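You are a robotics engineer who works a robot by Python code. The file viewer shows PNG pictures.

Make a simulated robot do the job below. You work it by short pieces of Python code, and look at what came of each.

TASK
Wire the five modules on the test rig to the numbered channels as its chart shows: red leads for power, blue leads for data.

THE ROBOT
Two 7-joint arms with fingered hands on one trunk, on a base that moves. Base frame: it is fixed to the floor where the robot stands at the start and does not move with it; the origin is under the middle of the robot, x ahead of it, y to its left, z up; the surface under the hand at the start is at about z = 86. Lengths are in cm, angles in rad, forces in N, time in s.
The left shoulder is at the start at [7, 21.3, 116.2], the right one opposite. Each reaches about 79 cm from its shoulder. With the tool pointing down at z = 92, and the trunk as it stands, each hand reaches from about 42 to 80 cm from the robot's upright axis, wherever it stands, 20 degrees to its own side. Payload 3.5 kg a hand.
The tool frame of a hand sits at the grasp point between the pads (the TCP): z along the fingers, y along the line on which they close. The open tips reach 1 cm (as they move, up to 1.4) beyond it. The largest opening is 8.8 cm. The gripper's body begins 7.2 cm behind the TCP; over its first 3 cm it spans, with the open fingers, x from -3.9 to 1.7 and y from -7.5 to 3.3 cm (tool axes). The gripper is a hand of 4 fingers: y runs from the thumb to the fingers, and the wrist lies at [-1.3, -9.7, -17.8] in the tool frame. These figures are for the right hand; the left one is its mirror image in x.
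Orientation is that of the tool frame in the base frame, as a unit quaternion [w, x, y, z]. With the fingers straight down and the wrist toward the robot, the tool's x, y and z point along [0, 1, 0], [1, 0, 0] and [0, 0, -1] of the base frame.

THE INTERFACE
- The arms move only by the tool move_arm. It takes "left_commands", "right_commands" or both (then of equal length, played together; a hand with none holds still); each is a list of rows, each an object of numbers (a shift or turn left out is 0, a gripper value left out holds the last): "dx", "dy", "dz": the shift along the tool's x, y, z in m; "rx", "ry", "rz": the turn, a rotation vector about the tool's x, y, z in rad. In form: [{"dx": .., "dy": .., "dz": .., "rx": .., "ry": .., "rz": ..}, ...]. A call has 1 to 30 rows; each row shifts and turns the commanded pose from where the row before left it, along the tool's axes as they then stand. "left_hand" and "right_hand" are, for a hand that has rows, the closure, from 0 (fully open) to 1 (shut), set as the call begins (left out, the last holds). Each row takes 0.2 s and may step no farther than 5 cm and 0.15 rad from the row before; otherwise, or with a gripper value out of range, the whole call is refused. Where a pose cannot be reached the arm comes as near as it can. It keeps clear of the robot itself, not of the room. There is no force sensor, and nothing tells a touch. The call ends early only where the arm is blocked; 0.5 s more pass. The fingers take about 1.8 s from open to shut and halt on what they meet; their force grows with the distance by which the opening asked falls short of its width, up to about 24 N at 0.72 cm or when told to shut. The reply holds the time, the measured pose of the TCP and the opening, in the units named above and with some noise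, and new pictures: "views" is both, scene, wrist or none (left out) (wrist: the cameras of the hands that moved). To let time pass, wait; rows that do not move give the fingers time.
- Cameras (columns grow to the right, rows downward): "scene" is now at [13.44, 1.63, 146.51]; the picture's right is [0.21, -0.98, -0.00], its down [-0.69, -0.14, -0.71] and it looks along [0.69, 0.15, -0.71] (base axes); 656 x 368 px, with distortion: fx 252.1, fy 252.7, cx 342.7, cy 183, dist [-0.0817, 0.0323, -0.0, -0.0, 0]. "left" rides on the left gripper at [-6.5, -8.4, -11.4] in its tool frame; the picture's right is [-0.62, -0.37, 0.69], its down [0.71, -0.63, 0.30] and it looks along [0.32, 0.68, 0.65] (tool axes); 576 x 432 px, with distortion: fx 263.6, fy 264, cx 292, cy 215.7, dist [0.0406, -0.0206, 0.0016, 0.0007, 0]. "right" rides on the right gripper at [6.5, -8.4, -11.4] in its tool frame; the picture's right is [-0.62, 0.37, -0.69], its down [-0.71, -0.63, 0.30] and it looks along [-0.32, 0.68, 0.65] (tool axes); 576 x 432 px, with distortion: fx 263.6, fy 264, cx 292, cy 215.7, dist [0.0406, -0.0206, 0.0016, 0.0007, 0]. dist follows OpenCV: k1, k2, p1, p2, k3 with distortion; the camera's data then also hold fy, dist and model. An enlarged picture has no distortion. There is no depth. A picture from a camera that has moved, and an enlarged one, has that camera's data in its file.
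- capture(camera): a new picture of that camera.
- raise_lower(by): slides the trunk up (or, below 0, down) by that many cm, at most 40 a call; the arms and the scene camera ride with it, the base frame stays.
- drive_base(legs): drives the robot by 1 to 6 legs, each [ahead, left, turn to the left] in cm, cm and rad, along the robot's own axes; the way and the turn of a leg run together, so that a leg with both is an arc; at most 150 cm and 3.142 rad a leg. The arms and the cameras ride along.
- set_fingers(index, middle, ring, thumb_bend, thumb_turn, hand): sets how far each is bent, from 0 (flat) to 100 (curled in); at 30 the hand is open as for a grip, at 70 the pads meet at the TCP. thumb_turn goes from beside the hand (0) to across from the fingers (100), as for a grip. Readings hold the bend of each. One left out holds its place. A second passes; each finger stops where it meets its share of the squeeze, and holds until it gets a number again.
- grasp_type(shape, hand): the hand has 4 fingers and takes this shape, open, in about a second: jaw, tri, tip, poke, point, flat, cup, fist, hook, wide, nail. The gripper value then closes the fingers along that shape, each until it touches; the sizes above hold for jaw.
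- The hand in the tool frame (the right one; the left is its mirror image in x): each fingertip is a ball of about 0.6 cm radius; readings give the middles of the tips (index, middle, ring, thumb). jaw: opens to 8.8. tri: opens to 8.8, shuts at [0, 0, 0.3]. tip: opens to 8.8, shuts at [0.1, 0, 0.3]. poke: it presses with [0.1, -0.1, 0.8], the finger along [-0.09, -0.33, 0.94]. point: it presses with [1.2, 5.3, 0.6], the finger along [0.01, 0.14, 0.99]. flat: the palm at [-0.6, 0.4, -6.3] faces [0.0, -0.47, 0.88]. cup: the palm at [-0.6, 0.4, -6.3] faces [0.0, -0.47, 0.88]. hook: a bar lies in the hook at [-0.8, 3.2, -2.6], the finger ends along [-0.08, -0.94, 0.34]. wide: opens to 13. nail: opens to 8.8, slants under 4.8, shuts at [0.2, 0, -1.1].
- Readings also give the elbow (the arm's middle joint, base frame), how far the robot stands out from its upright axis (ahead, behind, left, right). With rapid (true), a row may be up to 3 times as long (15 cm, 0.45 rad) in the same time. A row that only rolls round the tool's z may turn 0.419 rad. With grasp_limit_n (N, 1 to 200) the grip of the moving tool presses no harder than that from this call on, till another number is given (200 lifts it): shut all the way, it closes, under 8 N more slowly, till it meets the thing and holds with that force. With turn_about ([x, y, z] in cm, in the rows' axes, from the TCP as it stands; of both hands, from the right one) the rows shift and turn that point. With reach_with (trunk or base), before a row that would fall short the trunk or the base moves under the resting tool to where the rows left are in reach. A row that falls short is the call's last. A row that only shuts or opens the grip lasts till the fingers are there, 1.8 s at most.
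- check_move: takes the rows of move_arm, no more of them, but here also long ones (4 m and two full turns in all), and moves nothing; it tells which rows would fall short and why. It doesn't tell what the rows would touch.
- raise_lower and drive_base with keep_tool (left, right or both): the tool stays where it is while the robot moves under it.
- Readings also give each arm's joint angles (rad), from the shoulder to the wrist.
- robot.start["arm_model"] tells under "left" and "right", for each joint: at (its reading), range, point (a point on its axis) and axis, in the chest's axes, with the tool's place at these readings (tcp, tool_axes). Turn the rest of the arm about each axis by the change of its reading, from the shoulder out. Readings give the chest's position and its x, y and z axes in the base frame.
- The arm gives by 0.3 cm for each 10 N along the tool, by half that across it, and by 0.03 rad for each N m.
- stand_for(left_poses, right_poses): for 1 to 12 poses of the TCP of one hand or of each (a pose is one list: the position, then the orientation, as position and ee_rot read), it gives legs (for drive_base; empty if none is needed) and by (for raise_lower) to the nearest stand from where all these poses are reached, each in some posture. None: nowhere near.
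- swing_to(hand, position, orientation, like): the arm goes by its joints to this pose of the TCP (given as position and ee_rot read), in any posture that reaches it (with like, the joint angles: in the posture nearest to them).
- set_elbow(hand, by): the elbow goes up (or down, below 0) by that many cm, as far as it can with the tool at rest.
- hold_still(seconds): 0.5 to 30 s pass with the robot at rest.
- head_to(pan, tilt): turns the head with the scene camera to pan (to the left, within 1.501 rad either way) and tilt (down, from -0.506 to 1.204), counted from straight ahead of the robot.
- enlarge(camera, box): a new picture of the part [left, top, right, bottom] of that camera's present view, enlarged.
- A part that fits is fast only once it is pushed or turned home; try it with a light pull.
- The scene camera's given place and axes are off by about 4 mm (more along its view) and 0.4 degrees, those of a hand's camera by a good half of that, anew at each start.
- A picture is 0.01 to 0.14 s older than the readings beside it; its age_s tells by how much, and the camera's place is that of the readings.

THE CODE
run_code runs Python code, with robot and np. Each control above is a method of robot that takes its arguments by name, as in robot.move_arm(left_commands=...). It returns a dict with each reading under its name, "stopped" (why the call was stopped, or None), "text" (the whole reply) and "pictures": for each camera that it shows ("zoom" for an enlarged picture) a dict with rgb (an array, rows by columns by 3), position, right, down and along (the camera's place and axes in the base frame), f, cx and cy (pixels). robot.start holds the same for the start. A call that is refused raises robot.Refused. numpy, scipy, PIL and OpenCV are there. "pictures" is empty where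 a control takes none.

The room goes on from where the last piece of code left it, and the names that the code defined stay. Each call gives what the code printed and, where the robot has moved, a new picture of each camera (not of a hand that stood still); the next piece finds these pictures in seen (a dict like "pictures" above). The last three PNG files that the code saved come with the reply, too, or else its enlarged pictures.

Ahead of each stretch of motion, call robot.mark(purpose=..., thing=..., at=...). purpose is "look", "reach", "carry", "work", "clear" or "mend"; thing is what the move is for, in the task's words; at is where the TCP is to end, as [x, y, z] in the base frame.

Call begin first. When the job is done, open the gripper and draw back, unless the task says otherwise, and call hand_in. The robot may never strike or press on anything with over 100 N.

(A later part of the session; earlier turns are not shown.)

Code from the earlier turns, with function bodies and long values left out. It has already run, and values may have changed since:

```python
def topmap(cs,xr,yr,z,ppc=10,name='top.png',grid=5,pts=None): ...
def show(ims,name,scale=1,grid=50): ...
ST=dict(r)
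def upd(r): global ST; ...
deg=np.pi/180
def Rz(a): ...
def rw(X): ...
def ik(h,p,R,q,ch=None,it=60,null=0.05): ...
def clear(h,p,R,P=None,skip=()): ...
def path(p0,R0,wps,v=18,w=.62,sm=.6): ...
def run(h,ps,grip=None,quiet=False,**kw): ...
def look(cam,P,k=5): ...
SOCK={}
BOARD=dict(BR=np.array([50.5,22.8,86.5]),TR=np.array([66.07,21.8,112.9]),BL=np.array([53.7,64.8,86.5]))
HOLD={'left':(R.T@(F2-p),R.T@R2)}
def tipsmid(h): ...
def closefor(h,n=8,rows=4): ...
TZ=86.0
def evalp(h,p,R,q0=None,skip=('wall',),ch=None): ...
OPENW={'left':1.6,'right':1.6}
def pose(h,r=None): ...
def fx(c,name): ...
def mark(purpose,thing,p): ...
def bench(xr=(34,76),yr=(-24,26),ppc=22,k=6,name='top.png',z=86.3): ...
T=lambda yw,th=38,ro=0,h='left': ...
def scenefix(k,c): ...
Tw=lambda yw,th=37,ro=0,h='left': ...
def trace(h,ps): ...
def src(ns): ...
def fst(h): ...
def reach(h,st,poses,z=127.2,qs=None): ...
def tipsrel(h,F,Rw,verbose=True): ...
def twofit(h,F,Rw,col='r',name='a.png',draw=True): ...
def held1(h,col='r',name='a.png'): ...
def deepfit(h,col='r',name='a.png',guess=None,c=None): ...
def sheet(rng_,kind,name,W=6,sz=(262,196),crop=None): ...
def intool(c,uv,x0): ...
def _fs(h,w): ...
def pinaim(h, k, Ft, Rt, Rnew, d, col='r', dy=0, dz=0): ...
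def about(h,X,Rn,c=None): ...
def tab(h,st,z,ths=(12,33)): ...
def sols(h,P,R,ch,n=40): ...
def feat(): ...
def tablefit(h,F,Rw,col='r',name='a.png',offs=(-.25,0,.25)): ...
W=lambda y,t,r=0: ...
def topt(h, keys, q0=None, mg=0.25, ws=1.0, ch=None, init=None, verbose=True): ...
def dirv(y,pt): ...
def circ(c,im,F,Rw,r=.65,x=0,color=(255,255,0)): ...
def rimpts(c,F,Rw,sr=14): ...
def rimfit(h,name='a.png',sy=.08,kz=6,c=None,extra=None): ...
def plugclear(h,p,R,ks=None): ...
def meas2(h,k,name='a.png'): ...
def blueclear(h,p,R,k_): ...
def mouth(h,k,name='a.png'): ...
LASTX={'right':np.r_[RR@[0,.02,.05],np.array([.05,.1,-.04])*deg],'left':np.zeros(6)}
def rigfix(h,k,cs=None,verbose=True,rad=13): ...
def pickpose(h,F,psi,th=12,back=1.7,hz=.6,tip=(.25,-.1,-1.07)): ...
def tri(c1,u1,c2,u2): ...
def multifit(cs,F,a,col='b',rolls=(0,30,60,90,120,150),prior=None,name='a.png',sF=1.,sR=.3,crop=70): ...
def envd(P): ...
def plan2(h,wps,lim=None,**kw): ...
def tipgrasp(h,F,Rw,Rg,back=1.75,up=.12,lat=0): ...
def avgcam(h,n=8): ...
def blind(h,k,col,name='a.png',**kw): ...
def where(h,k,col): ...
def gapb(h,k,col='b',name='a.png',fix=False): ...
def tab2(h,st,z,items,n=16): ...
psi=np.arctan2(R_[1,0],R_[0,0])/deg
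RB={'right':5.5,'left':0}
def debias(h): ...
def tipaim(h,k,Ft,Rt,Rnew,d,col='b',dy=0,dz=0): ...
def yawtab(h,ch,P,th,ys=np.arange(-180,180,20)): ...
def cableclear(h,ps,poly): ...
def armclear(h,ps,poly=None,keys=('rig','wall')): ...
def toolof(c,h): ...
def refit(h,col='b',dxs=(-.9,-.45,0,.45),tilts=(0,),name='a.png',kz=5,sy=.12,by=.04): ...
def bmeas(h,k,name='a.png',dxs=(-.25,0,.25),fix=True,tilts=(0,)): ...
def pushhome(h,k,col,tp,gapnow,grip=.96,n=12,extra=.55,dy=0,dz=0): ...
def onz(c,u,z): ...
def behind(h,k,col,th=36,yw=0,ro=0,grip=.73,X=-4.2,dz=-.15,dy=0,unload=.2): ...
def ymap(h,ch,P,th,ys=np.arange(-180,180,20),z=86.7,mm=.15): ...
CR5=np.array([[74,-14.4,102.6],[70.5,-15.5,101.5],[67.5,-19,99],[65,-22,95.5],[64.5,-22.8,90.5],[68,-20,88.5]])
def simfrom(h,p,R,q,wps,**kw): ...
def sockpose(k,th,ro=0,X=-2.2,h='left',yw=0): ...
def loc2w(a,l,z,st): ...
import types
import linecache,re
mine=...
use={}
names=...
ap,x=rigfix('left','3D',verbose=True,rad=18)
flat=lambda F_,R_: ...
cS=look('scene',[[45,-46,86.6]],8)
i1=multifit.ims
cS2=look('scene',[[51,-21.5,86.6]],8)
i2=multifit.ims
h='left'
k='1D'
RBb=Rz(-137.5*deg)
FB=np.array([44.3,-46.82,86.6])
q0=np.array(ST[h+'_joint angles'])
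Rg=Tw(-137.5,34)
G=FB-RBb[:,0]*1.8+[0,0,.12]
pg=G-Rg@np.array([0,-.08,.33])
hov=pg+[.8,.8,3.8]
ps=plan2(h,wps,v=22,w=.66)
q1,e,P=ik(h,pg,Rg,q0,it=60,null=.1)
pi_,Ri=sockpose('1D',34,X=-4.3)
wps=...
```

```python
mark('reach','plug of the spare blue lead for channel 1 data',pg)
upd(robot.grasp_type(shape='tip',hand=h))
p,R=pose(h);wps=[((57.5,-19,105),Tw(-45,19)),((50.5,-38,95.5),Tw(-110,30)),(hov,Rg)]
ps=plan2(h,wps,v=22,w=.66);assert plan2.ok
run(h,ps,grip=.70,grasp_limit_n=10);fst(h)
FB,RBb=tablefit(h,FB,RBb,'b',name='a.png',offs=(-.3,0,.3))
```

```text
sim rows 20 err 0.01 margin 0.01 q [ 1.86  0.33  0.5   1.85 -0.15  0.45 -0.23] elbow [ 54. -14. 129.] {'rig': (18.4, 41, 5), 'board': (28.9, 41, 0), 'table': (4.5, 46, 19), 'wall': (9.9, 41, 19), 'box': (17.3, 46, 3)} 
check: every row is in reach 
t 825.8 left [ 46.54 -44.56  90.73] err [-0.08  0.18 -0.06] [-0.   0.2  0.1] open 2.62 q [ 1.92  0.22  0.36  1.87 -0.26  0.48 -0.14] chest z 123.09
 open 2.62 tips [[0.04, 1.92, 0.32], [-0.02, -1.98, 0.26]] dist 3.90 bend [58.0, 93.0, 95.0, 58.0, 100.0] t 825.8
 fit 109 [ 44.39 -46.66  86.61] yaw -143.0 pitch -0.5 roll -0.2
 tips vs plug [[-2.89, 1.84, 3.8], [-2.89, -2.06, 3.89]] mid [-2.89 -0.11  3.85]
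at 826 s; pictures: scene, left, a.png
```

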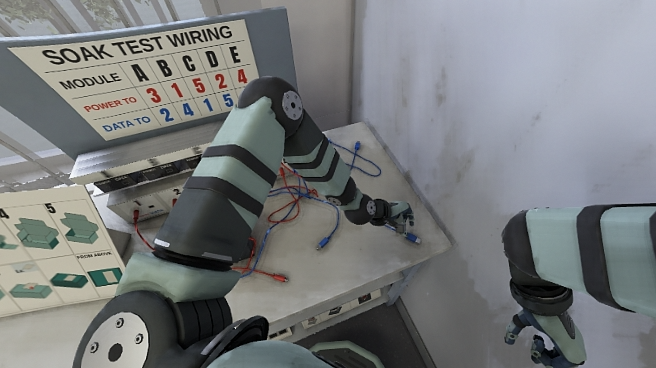

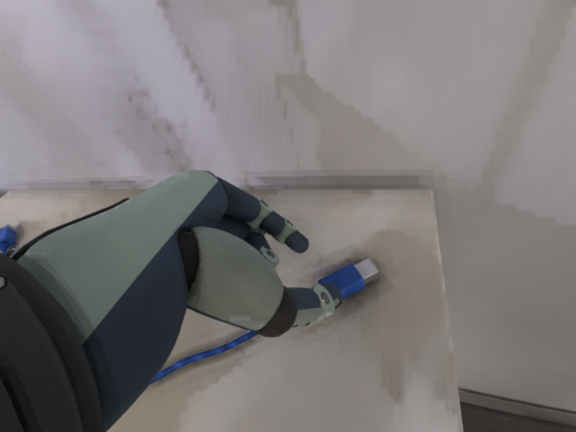

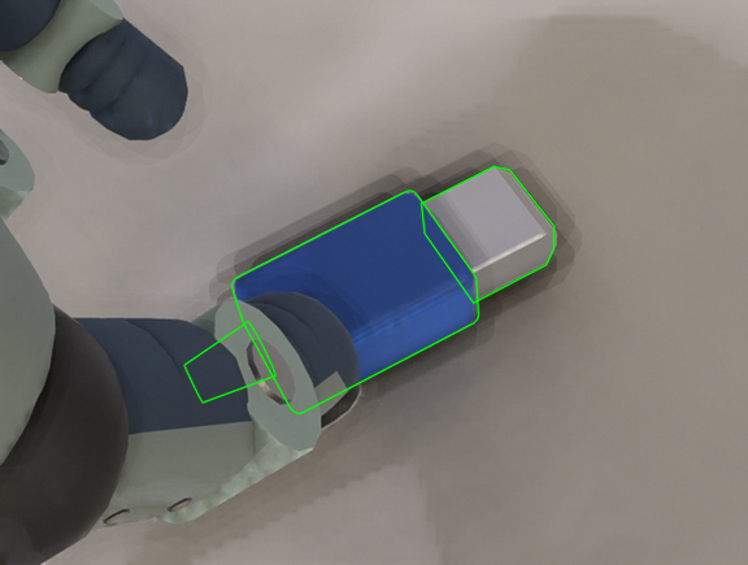

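```python
p,R=pose(h);Rg=Tw(-137.3,34);pg=tipgrasp(h,FB,RBb,Rg,back=1.7,up=.05)
run(h,path(p,R,[(pg+[0,0,1.3],Rg,4.5),(pg,Rg,2.5)],sm=.3)+[(pg,Rg)]);tipsrel(h,FB,RBb)
closefor(h,6.5,5);fst(h);p,R=pose(h)
FB,RBb=tablefit(h,FB,RBb,'b',name='a.png',offs=(-.2,0,.2));HOLD[h]=(R.T@(FB-p),R.T@RBb)
```

```text
t 827.9 left [ 45.85 -45.61  86.92] err [ 0.08 -0.18 -0.  ] [ 0.2 -0.2 -0.3] open 2.62 q [ 1.8   0.17  0.37  1.77 -0.28  0.51 -0.14] chest z 123.09
 tips vs plug [[-1.65, 2.14, 0.01], [-1.63, -1.76, 0.09]] mid [-1.64  0.19  0.05]
t 829.4 open 1.18 [ 0.03  0.99  0.24  0.05 -1.42  0.18]
 open 1.18 tips [[0.03, 0.99, 0.24], [0.05, -1.42, 0.18]] dist 2.41 bend [65.0, 96.0, 97.0, 63.0, 100.0] t 829.4
 fit 130 [ 44.33 -46.53  86.61] yaw -143.9 pitch -1.0 roll 0.4
 tips vs plug [[-1.76, 1.1, 0.16], [-1.76, -1.31, 0.2]] mid [-1.76 -0.11  0.18]
at 829 s; pictures: scene, left, a.png
```

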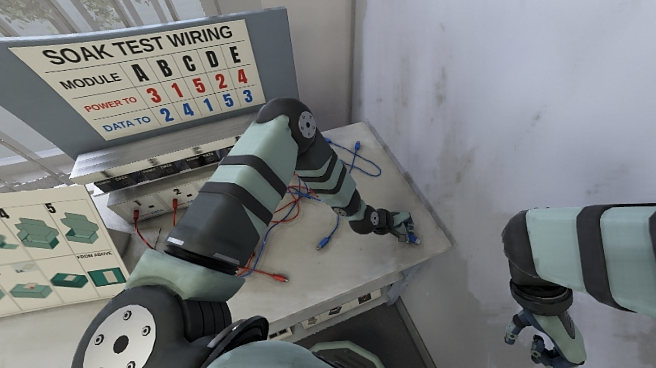

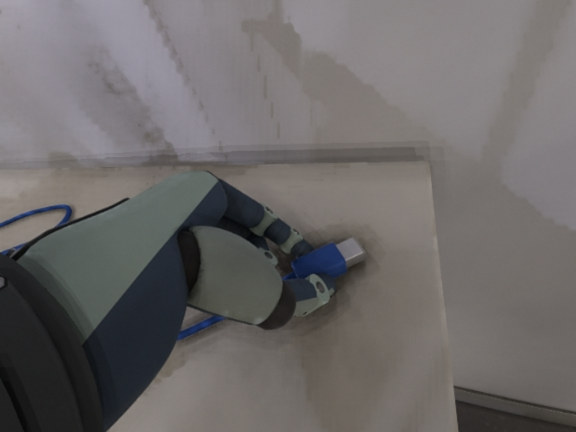

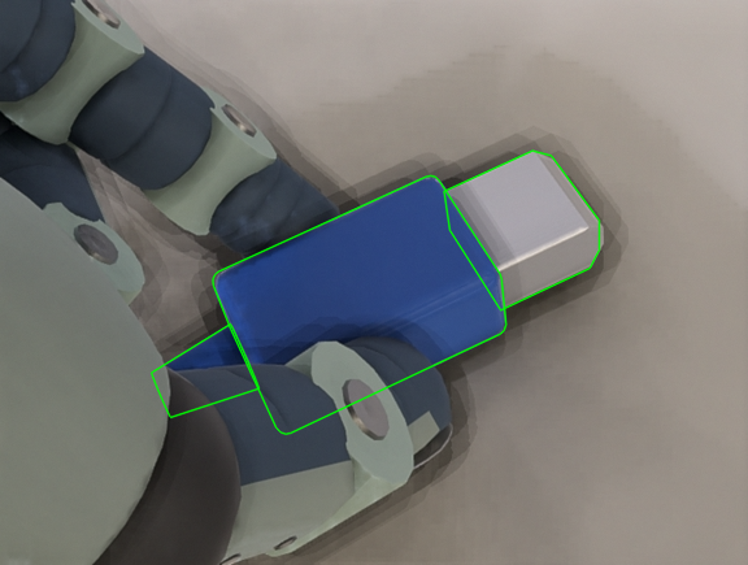

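```python
p,R=pose(h);OPENW[h]=1.2
wps=[(p+[.8,1.2,5],Tw(-131,32),9),((51.5,-37,102),Tw(-85,22)),((58.5,-20,105),Tw(-42,12)),((60.5,-2,103.5),Tw(-20,12))]
ps=plan2(h,wps,v=15,w=.58);trace(h,ps);assert plan2.ok
mark('carry','blue plug to channel 1 data',rw(SOCK[k]+[-3.5,0,0]))
run(h,ps);fst(h)
F2,R2=refit(h,'b',name='a.png',dxs=(-.2,0,.2),tilts=(0,-15,15))
cs=bench((38,96),(-54,4),ppc=16,k=5,name='top.png')
```

```text
sim rows 26 err 0.00 margin 0.10 q [ 2.67  0.39 -0.02  2.41  1.01 -0.06  1.66] elbow [ 46.  -3. 146.] {'rig': (14.7, 41, 24), 'board': (23.9, 46, 25), 'table': (0.9, 46, 0), 'wall': (9.9, 41, 0), 'box': (10.2, 40, 24)} 
check: every row is in reach 
0.58/1 0.60/1 0.62/1 0.59/3 0.52/3 0.46/3 0.42/3 0.39/3 0.37/3 0.36/3 0.36/3 0.35/3 0.32/3 0.30/3 0.29/3 0.28/3 0.28/3 0.29/3 0.26/3 0.21/3 0.17/3 0.14/3 0.12/3 0.11/3 0.10/3 0.10/3
t 835.7 left [ 60.79  -2.16 103.21] err [ 0.29 -0.16 -0.29] [ 0.  -0.   0.4] open 1.22 q [ 2.65  0.54  0.09  2.4   1.19 -0.04  1.65] chest z 123.12
 open 1.22 tips [[-0.05, 0.93, 0.4], [0.05, -1.42, 0.18]] dist 2.36 bend [65.0, 97.0, 99.0, 62.0, 100.0] t 835.7
 refit [85, 84, 82, 80] [-1.59 -0.14 -0.38] tilt -29.5 yaw 3.0 yaw -22.3 pitch 41.4 roll -6.2 [[-1.66, 1.15, 0.15], [-1.76, -1.2, 0.25]]
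at 836 s; pictures: scene, left, a.png, top.png
```

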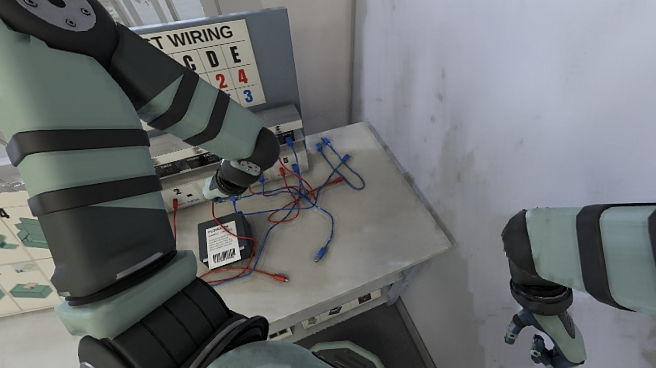

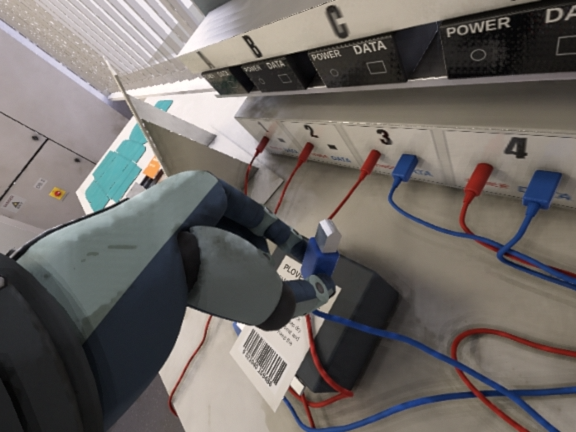

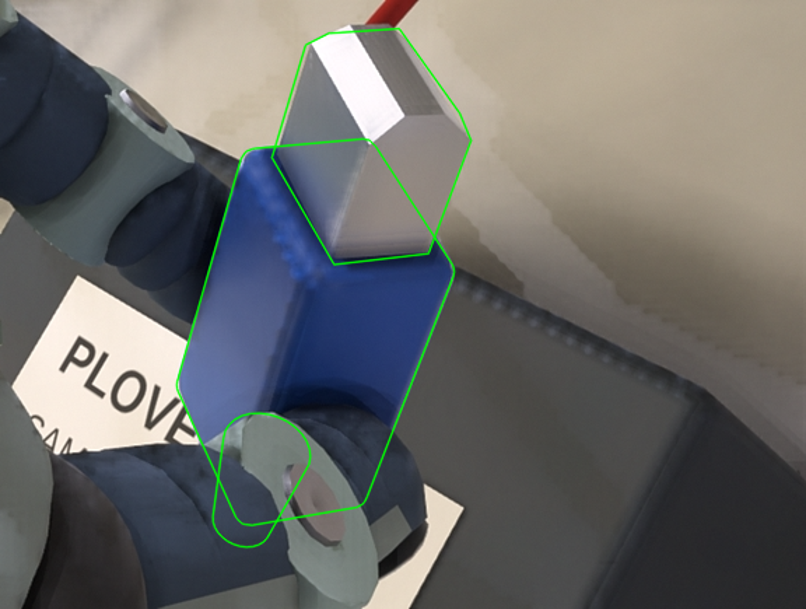

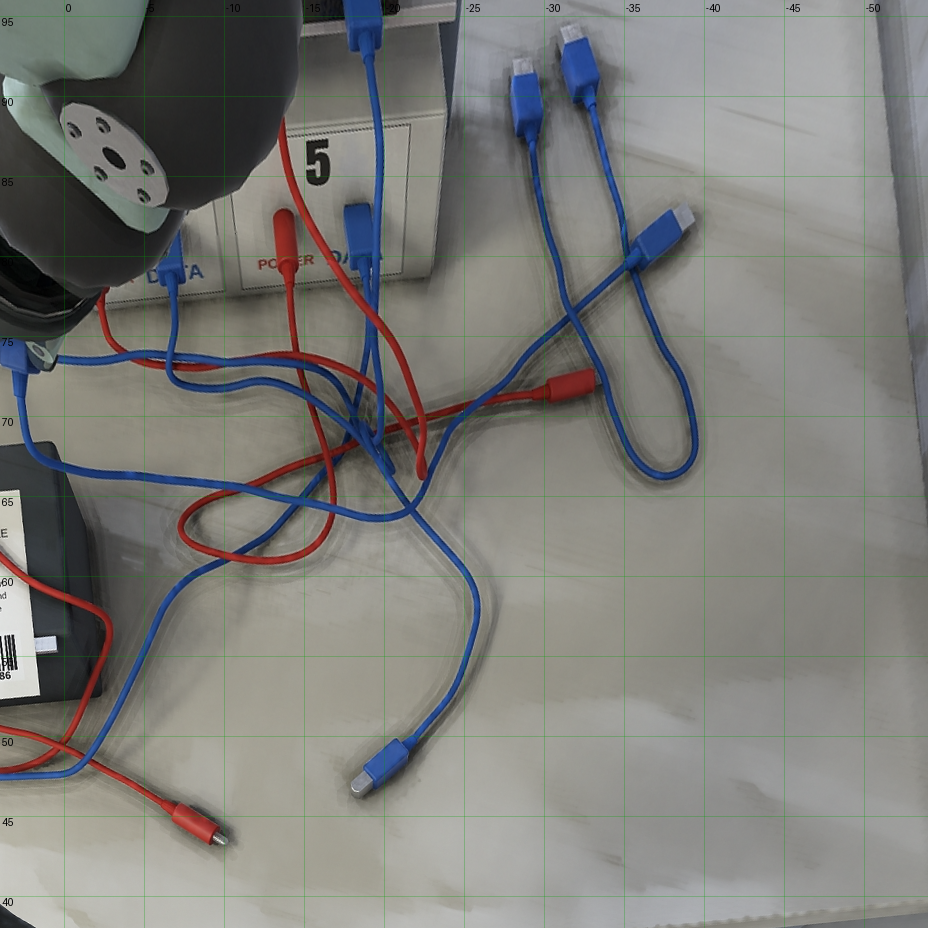

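```python
cs2=bench((50,80),(8,36),ppc=26,k=6,name='top.png')
c=fx(robot.capture(camera='left')['pictures']['left'],'left');cz=look('left',[[66,22,86.5]],3.5);topmap([c,cz],(52,78),(8,36),86.3,ppc=26,name='b.png',grid=2)
p,R=pose(h);Rs=Tw(8,34)
for P in ((66,22.5),(67.5,23)):
    ps_=np.array([*P,86.65])-Rs@np.array([0,-.24,.29]);print(P,evalp(h,ps_,Rs),plugclear(h,ps_,Rs))
```

```text
(66, 22.5) (np.float64(0.002871763893098093), 0.5673895738770177, {'rig': (6.4, 36), 'board': (6.0, 31), 'table': (0.6, 46), 'box': (2.6, 22)}, array([ 2.31 ,  1.169, -0.396,  1.882,  0.899,  0.674,  1.706])) {}
(67.5, 23) (np.float64(0.0032669530746365603), 0.5859617060091479, {'rig': (4.9, 36), 'board': (6.3, 11), 'table': (0.6, 46), 'box': (2.9, 22)}, array([ 2.33 ,  1.187, -0.395,  1.821,  0.88 ,  0.645,  1.636])) {}
at 836 s; pictures: top.png, b.png
```

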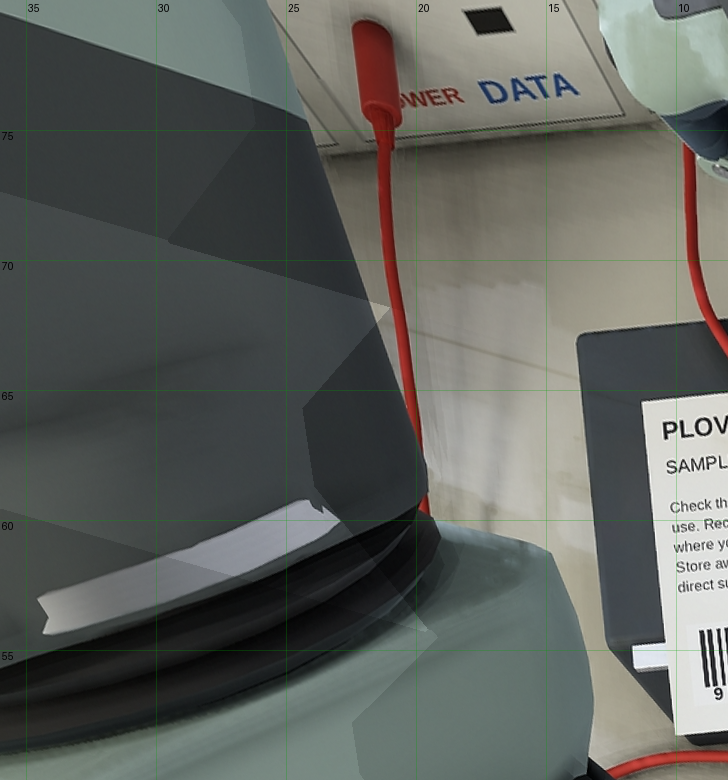

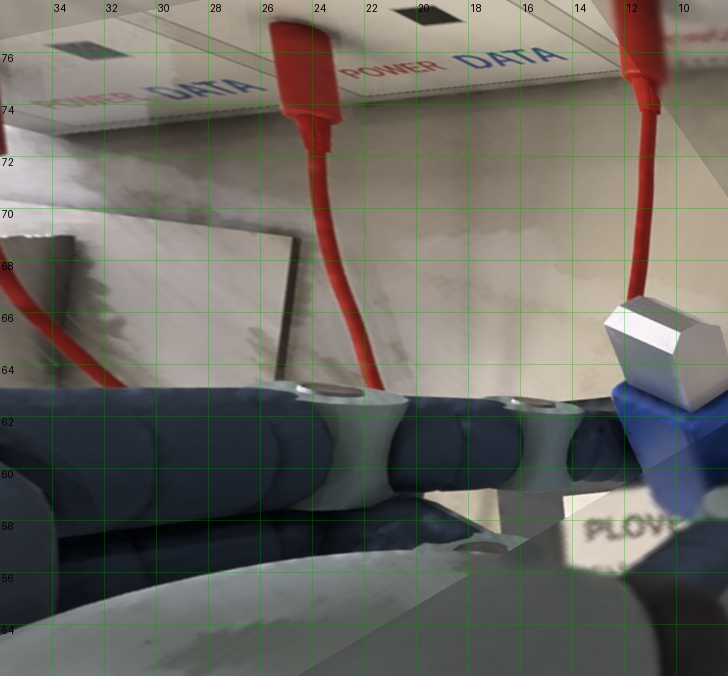

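```python
p,R=pose(h);Rs=Tw(7,37);pS=np.array([67,22.9,86.85])-Rs@np.array([0,-.24,.29])
wps=[((61.5,9,101.5),Tw(-8,18)),((63,19.5,97),Tw(3,30)),((64.3,22.6,91),Rs,8),(pS,Rs,5)]
ps=plan2(h,wps,v=12,w=.55);trace(h,ps);assert plan2.ok
mark('carry','blue plug to channel 1 data: level it on the bench on the way',pS)
run(h,ps+[ps[-1]]);fst(h)
F2,R2=refit(h,'b',name='a.png',dxs=(-.2,0,.2),tilts=(0,-30,-60,30,60))
cs=bench((38,96),(-54,4),ppc=16,k=5,name='top.png')
```

```text
sim rows 22 err 0.00 margin 0.09 q [ 2.01  0.9  -0.44  1.89  0.64  0.61  1.93] elbow [ 56.   5. 128.] {'rig': (6.3, 36, 20), 'board': (3.2, 32, 14), 'table': (0.7, 46, 20), 'wall': (39.4, 49, 0), 'box': (2.9, 22, 20)} 
check: every row is in reach 
0.12/3 0.11/3 0.09/3 0.09/3 0.09/3 0.10/3 0.11/3 0.13/3 0.16/3 0.19/3 0.23/3 0.27/3 0.31/3 0.35/3 0.40/3 0.45/3 0.49/3 0.53/3 0.57/3 0.60/3 0.62/3 0.63/3
t 840.6 left [66.77 22.9  86.93] err [-0.03 -0.22 -0.15] [ 0.3  0.  -0.3] open 1.05 q [ 2.23  1.11 -0.41  1.88  0.81  0.7   1.76] chest z 123.16
 open 1.05 tips [[-0.12, 0.79, 0.34], [-0.07, -1.32, 0.34]] dist 2.11 bend [68.0, 97.0, 99.0, 64.0, 100.0] t 840.6
 refit [117, 116, 116, 69] [-1.2   0.35  1.54] tilt 41.1 yaw 20.8 yaw 22.0 pitch -3.9 roll -3.8 [[-1.34, 0.96, 0.27], [-2.13, -0.99, 0.08]]
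at 842 s; pictures: scene, left, a.png, top.png
```

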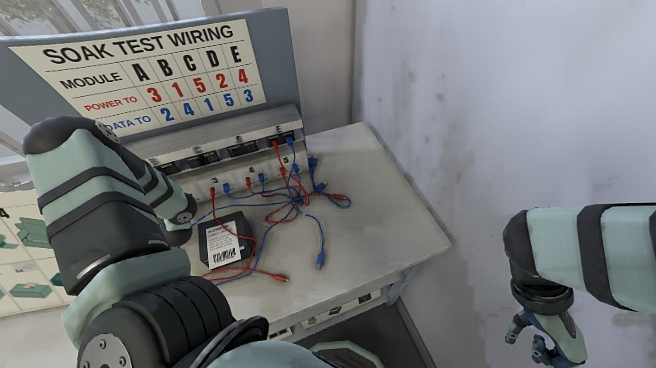

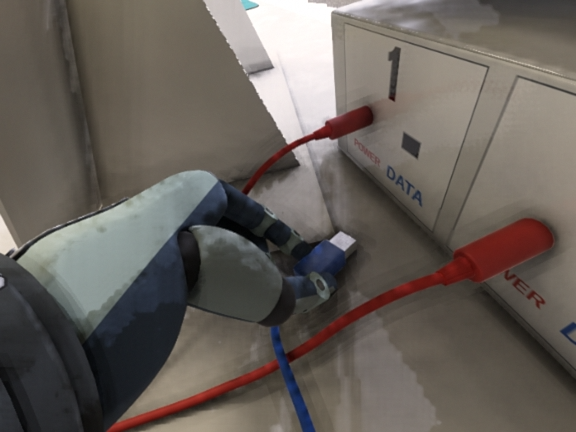

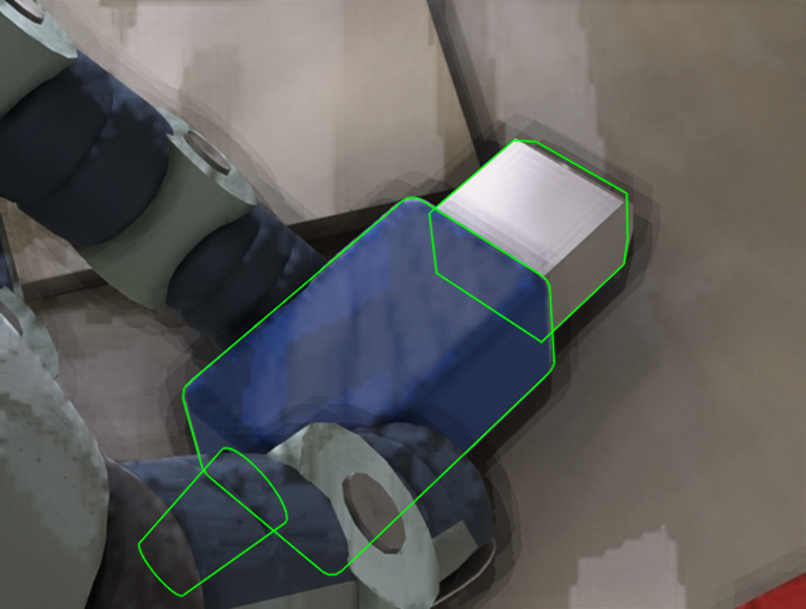

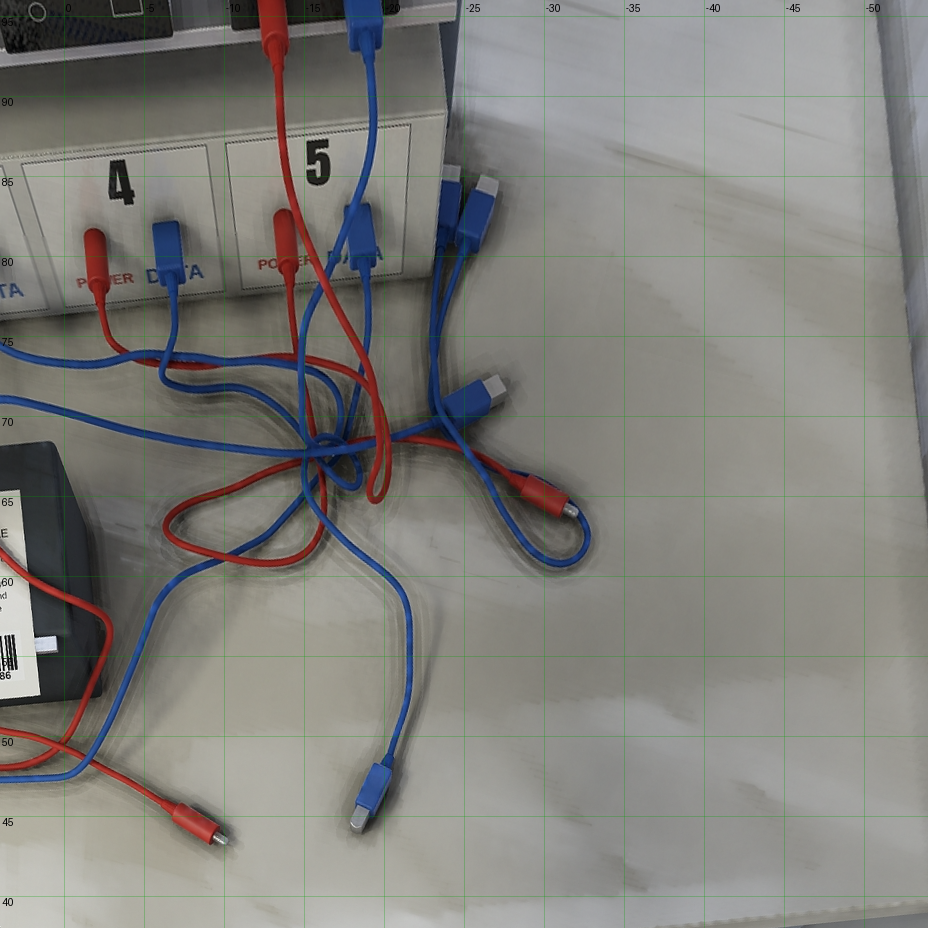

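```python
cS=look('scene',[[68.5,-22,87.5]],8);show([cS],'a.png',scale=2,grid=0)
cS2=look('scene',[[68,-8,88]],3.5);show([cS2],'b.png',scale=2,grid=0)
```

```text
at 842 s; pictures: a.png, b.png
```

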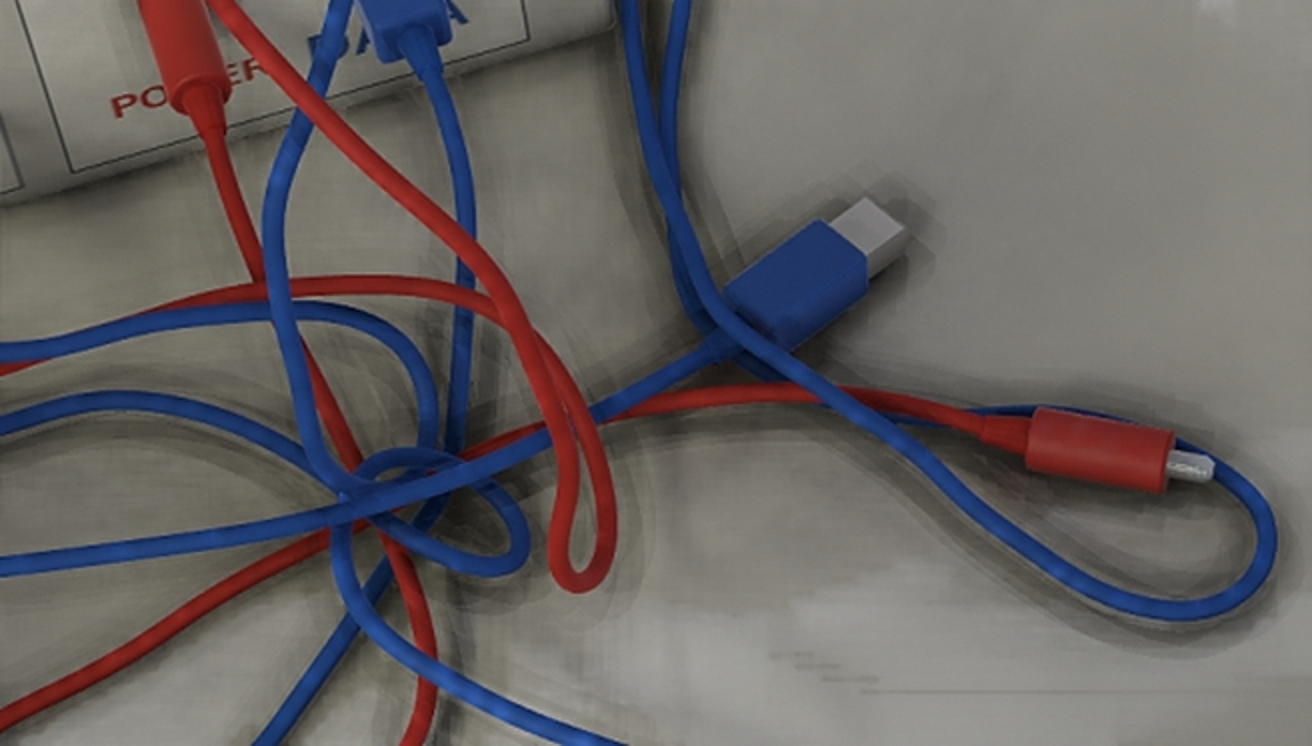

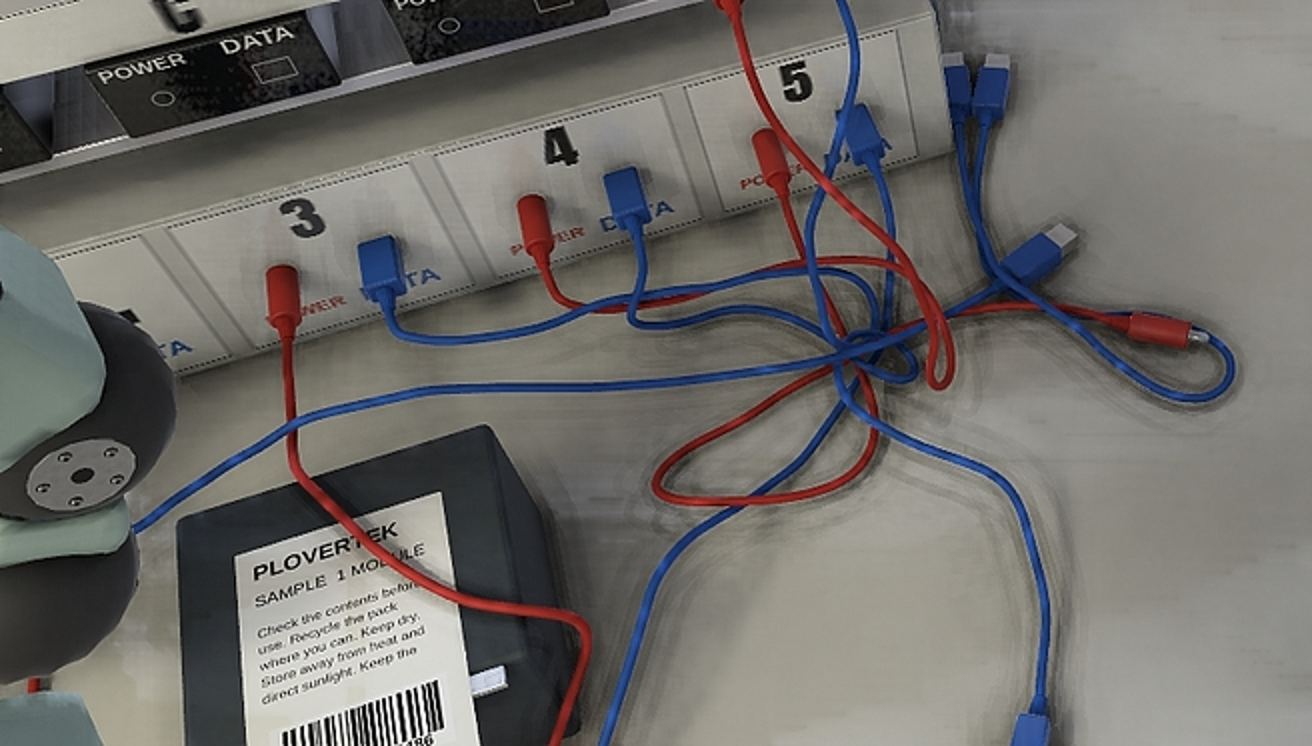

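```python
print({k_:v.round(1) for k_,v in BOARD.items()})
for P in ((67,27,96),(67,29,96),(68,30,97),(69,31,97),(66,28,100),(68,31,102),(64,25,100)):
    for yw,th in ((7,37),(20,30)):
        Rn=Tw(yw,th);e,m,cl,q=evalp(h,np.array(P,float),Rn);print(P,yw,th,'m %.2f'%m,cl,plugclear(h,np.array(P,float),Rn),'len %.1f'%np.linalg.norm(np.array(P)+[-2,-.3,0]-[68,7.3,91.3]))
```

```text
{'BR': array([49.4, 27.3, 86.4]), 'TR': array([ 64.9,  25.4, 112.8]), 'BL': array([55. , 69.1, 86.4])}
(67, 27, 96) 7 37 m 0.44 {'rig': (5.9, 36), 'board': (0.1, 31), 'table': (9.6, 46), 'box': (11.3, 21)} {} len 20.2
(67, 27, 96) 20 30 m 0.42 {'rig': (2.2, 36), 'board': (1.3, 31), 'table': (10.0, 46), 'box': (11.1, 21)} {} len 20.2
(67, 29, 96) 7 37 m 0.45 {'rig': (5.7, 36), 'board': (-0.8, 30), 'table': (9.6, 46), 'box': (12.7, 20)} {} len 22.1
(67, 29, 96) 20 30 m 0.42 {'rig': (2.0, 36), 'board': (0.5, 9), 'table': (10.0, 46), 'box': (12.4, 21)} {} len 22.1
(68, 30, 97) 7 37 m 0.45 {'rig': (4.9, 36), 'board': (-1.0, 30), 'table': (10.6, 46), 'box': (14.1, 20)} {} len 23.2
(68, 30, 97) 20 30 m 0.41 {'rig': (1.6, 36), 'board': (-0.7, 9), 'table': (11.0, 46), 'box': (13.8, 21)} {} len 23.2
(69, 31, 97) 7 37 m 0.46 {'rig': (3.9, 36), 'board': (-1.0, 7), 'table': (10.6, 46), 'box': (14.8, 20)} {} len 24.1
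(69, 31, 97) 20 30 m 0.43 {'rig': (0.9, 36), 'board': (-0.9, 11), 'table': (11.0, 46), 'box': (14.6, 20)} {} len 24.1
(66, 28, 100) 7 37 m 0.37 {'rig': (7.2, 43), 'board': (-2.6, 31), 'table': (13.6, 46), 'box': (15.0, 21)} {} len 22.5
(66, 28, 100) 20 30 m 0.33 {'rig': (5.3, 36), 'board': (-1.7, 31), 'table': (14.0, 46), 'box': (15.0, 21)} {} len 22.5
(68, 31, 102) 7 37 m 0.36 {'rig': (5.0, 43), 'board': (-2.7, 31), 'table': (15.6, 46), 'box': (18.4, 21)} {} len 25.8
(68, 31, 102) 20 30 m 0.35 {'rig': (4.4, 43), 'board': (-2.2, 30), 'table': (16.0, 46), 'box': (18.3, 21)} {} len 25.8
(64, 25, 100) 7 37 m 0.30 {'rig': (9.5, 43), 'board': (-1.1, 33), 'table': (13.6, 46), 'box': (13.4, 21)} {} len 20.4
(64, 25, 100) 20 30 m 0.30 {'rig': (7.0, 36), 'board': (-0.5, 33), 'table': (14.0, 46), 'box': (13.6, 21)} {} len 20.4
at 842 s; pictures: none, as the robot has not moved
```

```python
p,R=pose(h);Fn,Rn_=tablefit(h,F2,R2,'b',name=None,offs=(-.2,0,.2));psi=np.arctan2(Rn_[1,0],Rn_[0,0])/deg;print(psi)
Rg=Tw(psi-2,36);pg=Fn-Rn_[:,0]*1.7+[0,0,.05]-Rg@np.array([0,-.05,.29]);OPENW[h]=2.2;print(clear(h,pg,Rg),plugclear(h,pg,Rg))
mark('mend','blue plug for channel 1 data: square the pinch',pg)
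run(h,[(p,R)]*2+path(p,R,[(pg,Rg)],v=2,w=.5,sm=.3)+[(pg,Rg)],grip=.73,grasp_limit_n=10);fst(h)
Fn,Rn_=tablefit(h,Fn,Rn_,'b',name='a.png',offs=(-.3,0,.3))
```

```text
fit 101 [68.49 23.69 86.52] yaw 21.9 pitch -3.6 roll -3.5
 tips vs plug [[-1.34, 0.73, 0.11], [-2.12, -1.23, 0.08]] mid [-1.73 -0.25  0.09]
Traceback (most recent call last):
  File "code465", line 1, in <module>
    p,R=pose(h);Fn,Rn_=tablefit(h,F2,R2,'b',name=None,offs=(-.2,0,.2));psi=np.arctan2(Rn_[1,0],Rn_[0,0])/deg;print(psi)
                       ~~~~~~~~^^^^^^^^^^^^^^^^^^^^^^^^^^^^^^^^^^^^^^^
  File "code285", line 10, in tablefit
    s_,F_,R_=max(res_,key=lambda o:o[0]);print(' fit',round(s_),F_.round(2),ang(R_));tipsrel(h,F_,R_ if abs(R_[2,2])>.7 else R_@Rx(-np.sign(R_[2,1])*90*deg));show([drawplug(c,F_,R_,col)],name,scale=1.3,grid=0);return F_,R_
                                                                                                                                                              ~~~~^^^^^^^^^^^^^^^^^^^^^^^^^^^^^^^^^^^^^^^^^^^^^^^
  File "code6", line 17, in show
    I.save(name)
    ~~~~~~^^^^^^
ValueError: unknown file extension:
at 842 s; pictures: 2423_zoom.png
```

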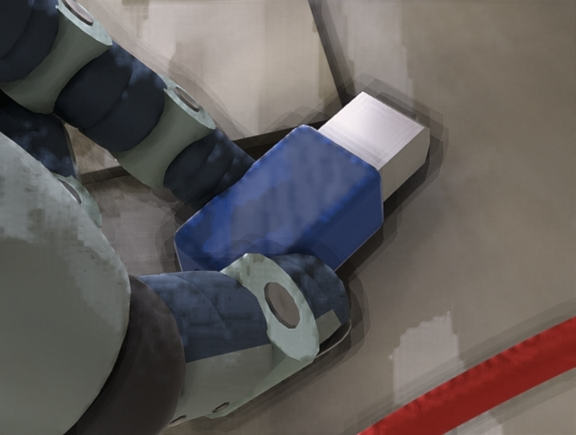

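```python
p,R=pose(h);Fn,Rn_=tablefit(h,F2,R2,'b',name='b.png',offs=(-.2,0,.2));psi=np.arctan2(Rn_[1,0],Rn_[0,0])/deg;print(psi)
Rg=Tw(psi-1,36);pg=Fn-Rn_[:,0]*1.7+[0,0,.05]-Rg@np.array([0,-.05,.29]);OPENW[h]=2.2;print(clear(h,pg,Rg),plugclear(h,pg,Rg))
mark('mend','blue plug for channel 1 data: square the pinch',pg)
run(h,[(p,R)]*2+path(p,R,[(pg,Rg)],v=2,w=.5,sm=.3)+[(pg,Rg)],grip=.73,grasp_limit_n=10);fst(h)
Fn,Rn_=tablefit(h,Fn,Rn_,'b',name='a.png',offs=(-.3,0,.3))
```

```text
fit 102 [68.49 23.69 86.52] yaw 21.8 pitch -3.3 roll -3.7
 tips vs plug [[-1.34, 0.73, 0.12], [-2.12, -1.23, 0.08]] mid [-1.73 -0.25  0.1 ]
27.562339550854624
{'rig': (2.9, 36), 'board': (7.9, 32), 'table': (0.6, 46), 'wall': (60.4, 0), 'box': (0.6, 20)} {}
t 844.6 left [66.64 22.97 87.16] err [-0.17  0.1   0.26] [-0.  -0.1 -0.2] open 2.34 q [ 2.06  1.13 -0.07  1.71  1.13  0.38  2.  ] chest z 123.16
 open 2.34 tips [[0.02, 1.81, 0.41], [-0.03, -1.81, 0.33]] dist 3.62 bend [58.0, 93.0, 95.0, 59.0, 100.0] t 844.6
 fit 67 [67.66 24.06 86.71] yaw 36.7 pitch 5.4 roll -31.4
 tips vs plug [[-0.76, 1.56, 0.22], [-1.74, -1.93, 0.32]] mid [-1.25 -0.18  0.27]
at 845 s; pictures: scene, left, b.png, a.png
```

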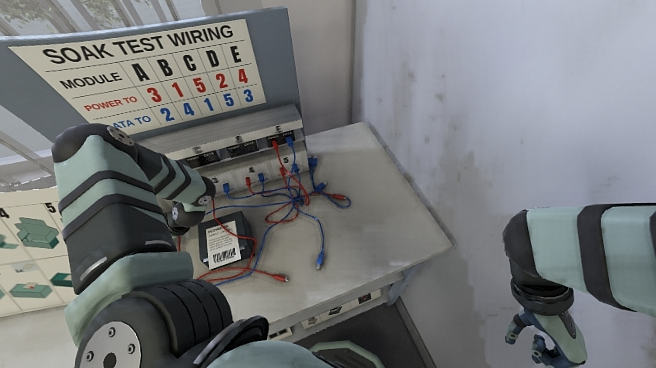

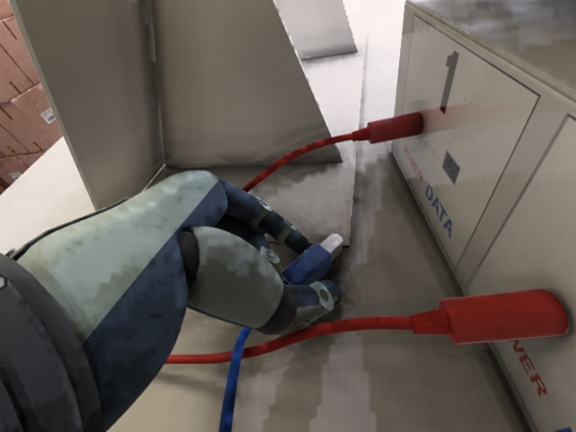

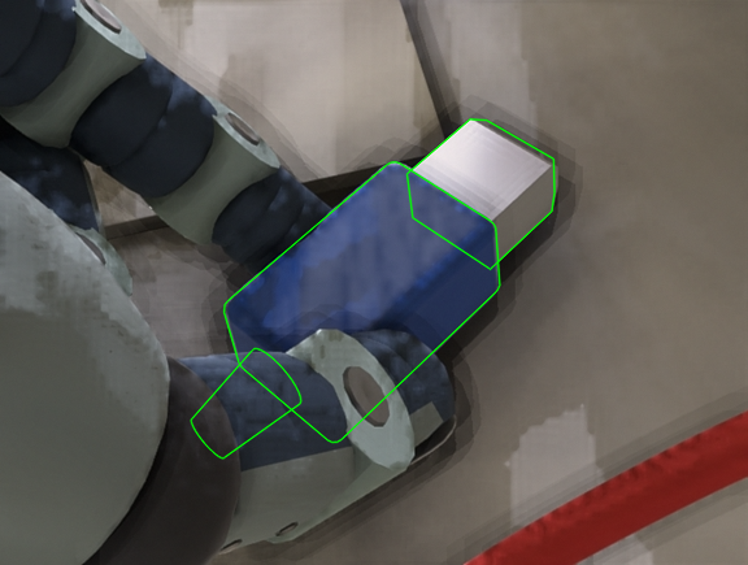

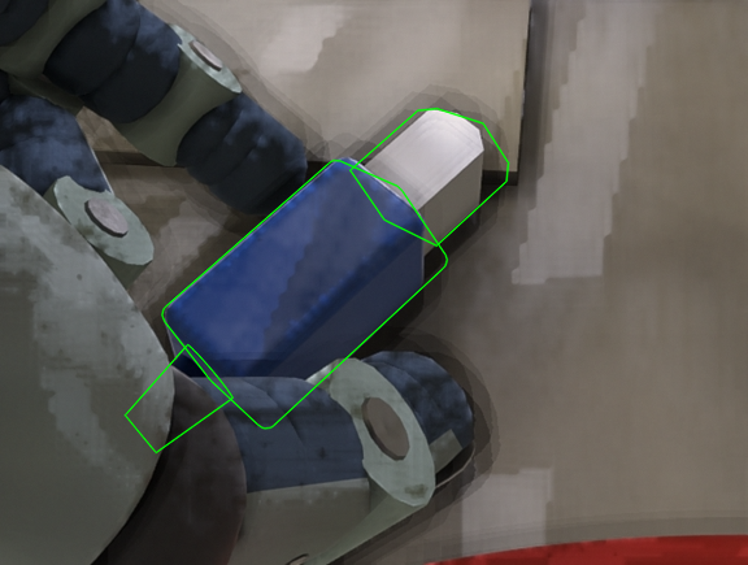

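```python
cH=look(h,[Fn-Rn_[:,0]*1.2],4)
side=lambda F_,R_:np.r_[(F_[2]-R_[2,0]*1.4-TZ-.85)/.12,R_[2,0]/.12]
Fs,Rs_=multifit([cH],Fn,dirv(40,3),'b',rolls=(60,75,90,105,120),prior=side,name='a.png',sF=.5)
p,R=pose(h);ft=np.array(ST[h+'_fingertips'])[[0,3]]@R.T+p;B_=Rz(np.arctan2(Rs_[1,0],Rs_[0,0]));print(((ft-Fs)@B_).round(2),ft.round(2))
c=fx(robot.capture(camera=h)['pictures'][h],h);cz=look(h,[Fn],2.2);topmap([c,cz],(60,75),(16,31),86.3,ppc=50,name='b.png',grid=1)
```

```text
79 [67.59 23.9  86.72] yaw 46 pitch -1 roll -89
  78 [67.59 23.9  86.73] yaw 46 pitch -1 roll -88
  75 [67.59 23.89 86.72] yaw 46 pitch -2 roll -88
[[-0.52  1.67  0.09]
 [-1.72 -1.75  0.19]] [[66.03 24.69 86.81]
 [67.65 21.45 86.91]]
at 845 s; pictures: a.png, b.png
```

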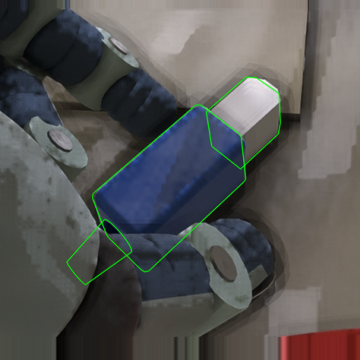

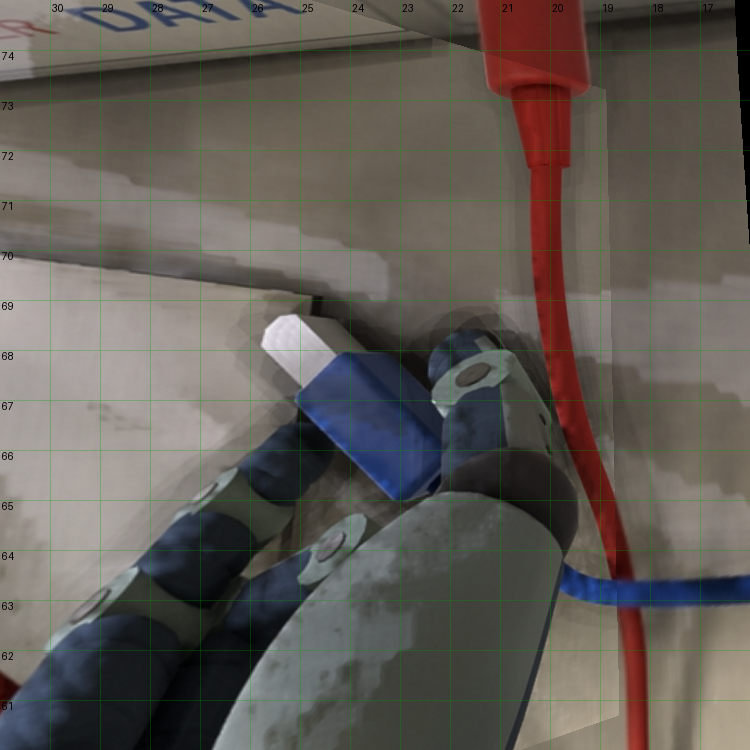

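```python
OPENW[h]=1.2
print('at socket, gap .6')
for yw in (-25,-18,-10,0,8):
    o=[]
    for th in (22,28,34,40):
        Rn=T(yw,th);q=rw(SOCK[k]+[-2.35,0,0])-Rn@np.array([0,-.2,.3]);e,m,cl,_=evalp(h,q,Rn);o.append('th%d rig %.1f brd %.1f pl %.1f'%(th,cl['rig'][0],cl['board'][0],min([v[0] for v in plugclear(h,q,Rn).values()]+[9])))
    print(yw,' | '.join(o))
OPENW[h]=2.2
for P in ((67.3,22),(66,22.5),(68.5,15)):
  print('pick at',P)
  for yw in (6,20,30,40,50):
    o=[]
    for th in (22,28,34,40):
        Rn=Tw(yw,th);q=np.array([*P,86.65])-Rn@np.array([0,-.1,.3]);e,m,cl,_=evalp(h,q,Rn);o.append('th%d rig %.1f box %.1f'%(th,cl['rig'][0],cl['box'][0]))
    print(yw,' | '.join(o))
```

```text
at socket, gap .6
-25 th22 rig 1.3 brd 1.9 pl 0.2 | th28 rig 1.4 brd 1.3 pl -0.1 | th34 rig 1.6 brd 0.8 pl -0.4 | th40 rig 1.7 brd 0.6 pl -0.6
-18 th22 rig 1.0 brd 2.5 pl 0.4 | th28 rig 1.7 brd 2.0 pl 0.2 | th34 rig 1.8 brd 1.6 pl -0.0 | th40 rig 1.9 brd 1.2 pl -0.2
-10 th22 rig -0.3 brd 3.6 pl 0.7 | th28 rig 1.2 brd 3.1 pl 0.6 | th34 rig 2.1 brd 2.7 pl 0.4 | th40 rig 2.2 brd 2.5 pl 0.3
0 th22 rig -1.9 brd 4.7 pl 0.9 | th28 rig -0.4 brd 4.5 pl 0.8 | th34 rig 1.1 brd 4.3 pl 0.7 | th40 rig 2.4 brd 4.2 pl 0.6
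8 th22 rig -3.2 brd 4.9 pl 1.1 | th28 rig -1.7 brd 4.8 pl 1.0 | th34 rig -0.2 brd 4.9 pl 1.0 | th40 rig 1.3 brd 4.9 pl 1.0
pick at (67.3, 22)
6 th22 rig 2.5 box 2.9 | th28 rig 4.0 box 2.5 | th34 rig 5.5 box 2.1 | th40 rig 6.8 box 1.9
20 th22 rig 0.3 box 2.2 | th28 rig 1.8 box 1.3 | th34 rig 3.2 box 0.6 | th40 rig 4.7 box 0.1
30 th22 rig -1.1 box 2.3 | th28 rig 0.3 box 1.2 | th34 rig 1.7 box 0.1 | th40 rig 3.0 box -0.5
40 th22 rig -2.3 box 2.8 | th28 rig -1.1 box 1.5 | th34 rig 0.1 box 0.4 | th40 rig 1.4 box -0.9
50 th22 rig -3.4 box 3.5 | th28 rig -2.3 box 2.3 | th34 rig -1.2 box 1.1 | th40 rig -0.2 box -0.1
pick at (66, 22.5)
6 th22 rig 3.8 box 3.4 | th28 rig 5.2 box 3.0 | th34 rig 6.7 box 2.7 | th40 rig 8.1 box 2.5
20 th22 rig 1.6 box 2.5 | th28 rig 3.0 box 1.8 | th34 rig 4.5 box 1.2 | th40 rig 5.9 box 0.7
30 th22 rig 0.2 box 2.3 | th28 rig 1.5 box 1.2 | th34 rig 2.9 box 0.3 | th40 rig 4.3 box -0.3
40 th22 rig -1.1 box 2.4 | th28 rig 0.2 box 1.3 | th34 rig 1.4 box -0.0 | th40 rig 2.6 box -1.0
50 th22 rig -2.1 box 3.0 | th28 rig -1.1 box 1.7 | th34 rig 0.0 box 0.5 | th40 rig 1.1 box -0.4
pick at (68.5, 15)
6 th22 rig 2.0 box 0.0 | th28 rig 3.5 box -0.9 | th34 rig 5.0 box -1.8 | th40 rig 6.3 box -2.3
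20 th22 rig -0.1 box 0.8 | th28 rig 1.3 box -0.2 | th34 rig 2.8 box -1.3 | th40 rig 4.2 box -2.2
30 th22 rig -1.6 box 1.0 | th28 rig -0.2 box 0.2 | th34 rig 1.2 box -0.6 | th40 rig 2.5 box -1.7
40 th22 rig -2.8 box 1.5 | th28 rig -1.6 box 0.8 | th34 rig -0.3 box 0.1 | th40 rig 0.9 box -0.9
50 th22 rig -3.9 box 1.4 | th28 rig -2.8 box 0.8 | th34 rig -1.7 box 0.4 | th40 rig -0.7 box -0.1
at 845 s; pictures: none, as the robot has not moved
```

```python
p,R=pose(h);q=p-Rs_[:,0]*.3
mark('mend','blue plug for channel 1 data: turn it flat again',p)
run(h,path(p,R,[(q,R)],v=2,sm=.2),quiet=True)
closefor(h,5,5);fst(h);p,R=pose(h)
Fs,Rs_=multifit([look(h,[Fs-Rs_[:,0]*1.2],4)],Fs,Rs_[:,0],'b',rolls=(90,),prior=side,name='a.png',sF=.5);print(tipsmid(h))
Rn=Tw(2,32,-22);qn=np.array([66.3,21.9,87.35])-Rn@(R.T@(tipsmid(h)-p));OPENW[h]=2.2;print(clear(h,qn,Rn),plugclear(h,qn,Rn))
```

```text
t 847.2 open 0.79 [ 0.01  0.96  0.4   0.03 -1.25  0.33]
 open 0.79 tips [[0.01, 0.96, 0.4], [0.03, -1.25, 0.33]] dist 2.21 bend [65.0, 97.0, 99.0, 65.0, 100.0] t 847.2
  75 [67.77 23.7  86.74] yaw 39 pitch -2 roll -90
[66.833 22.8   86.824]
{'rig': (6.3, 36), 'board': (1.9, 8), 'table': (0.5, 46), 'wall': (70.0, 0), 'box': (7.3, 23)} {}
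at 847 s; pictures: scene, left, a.png
```

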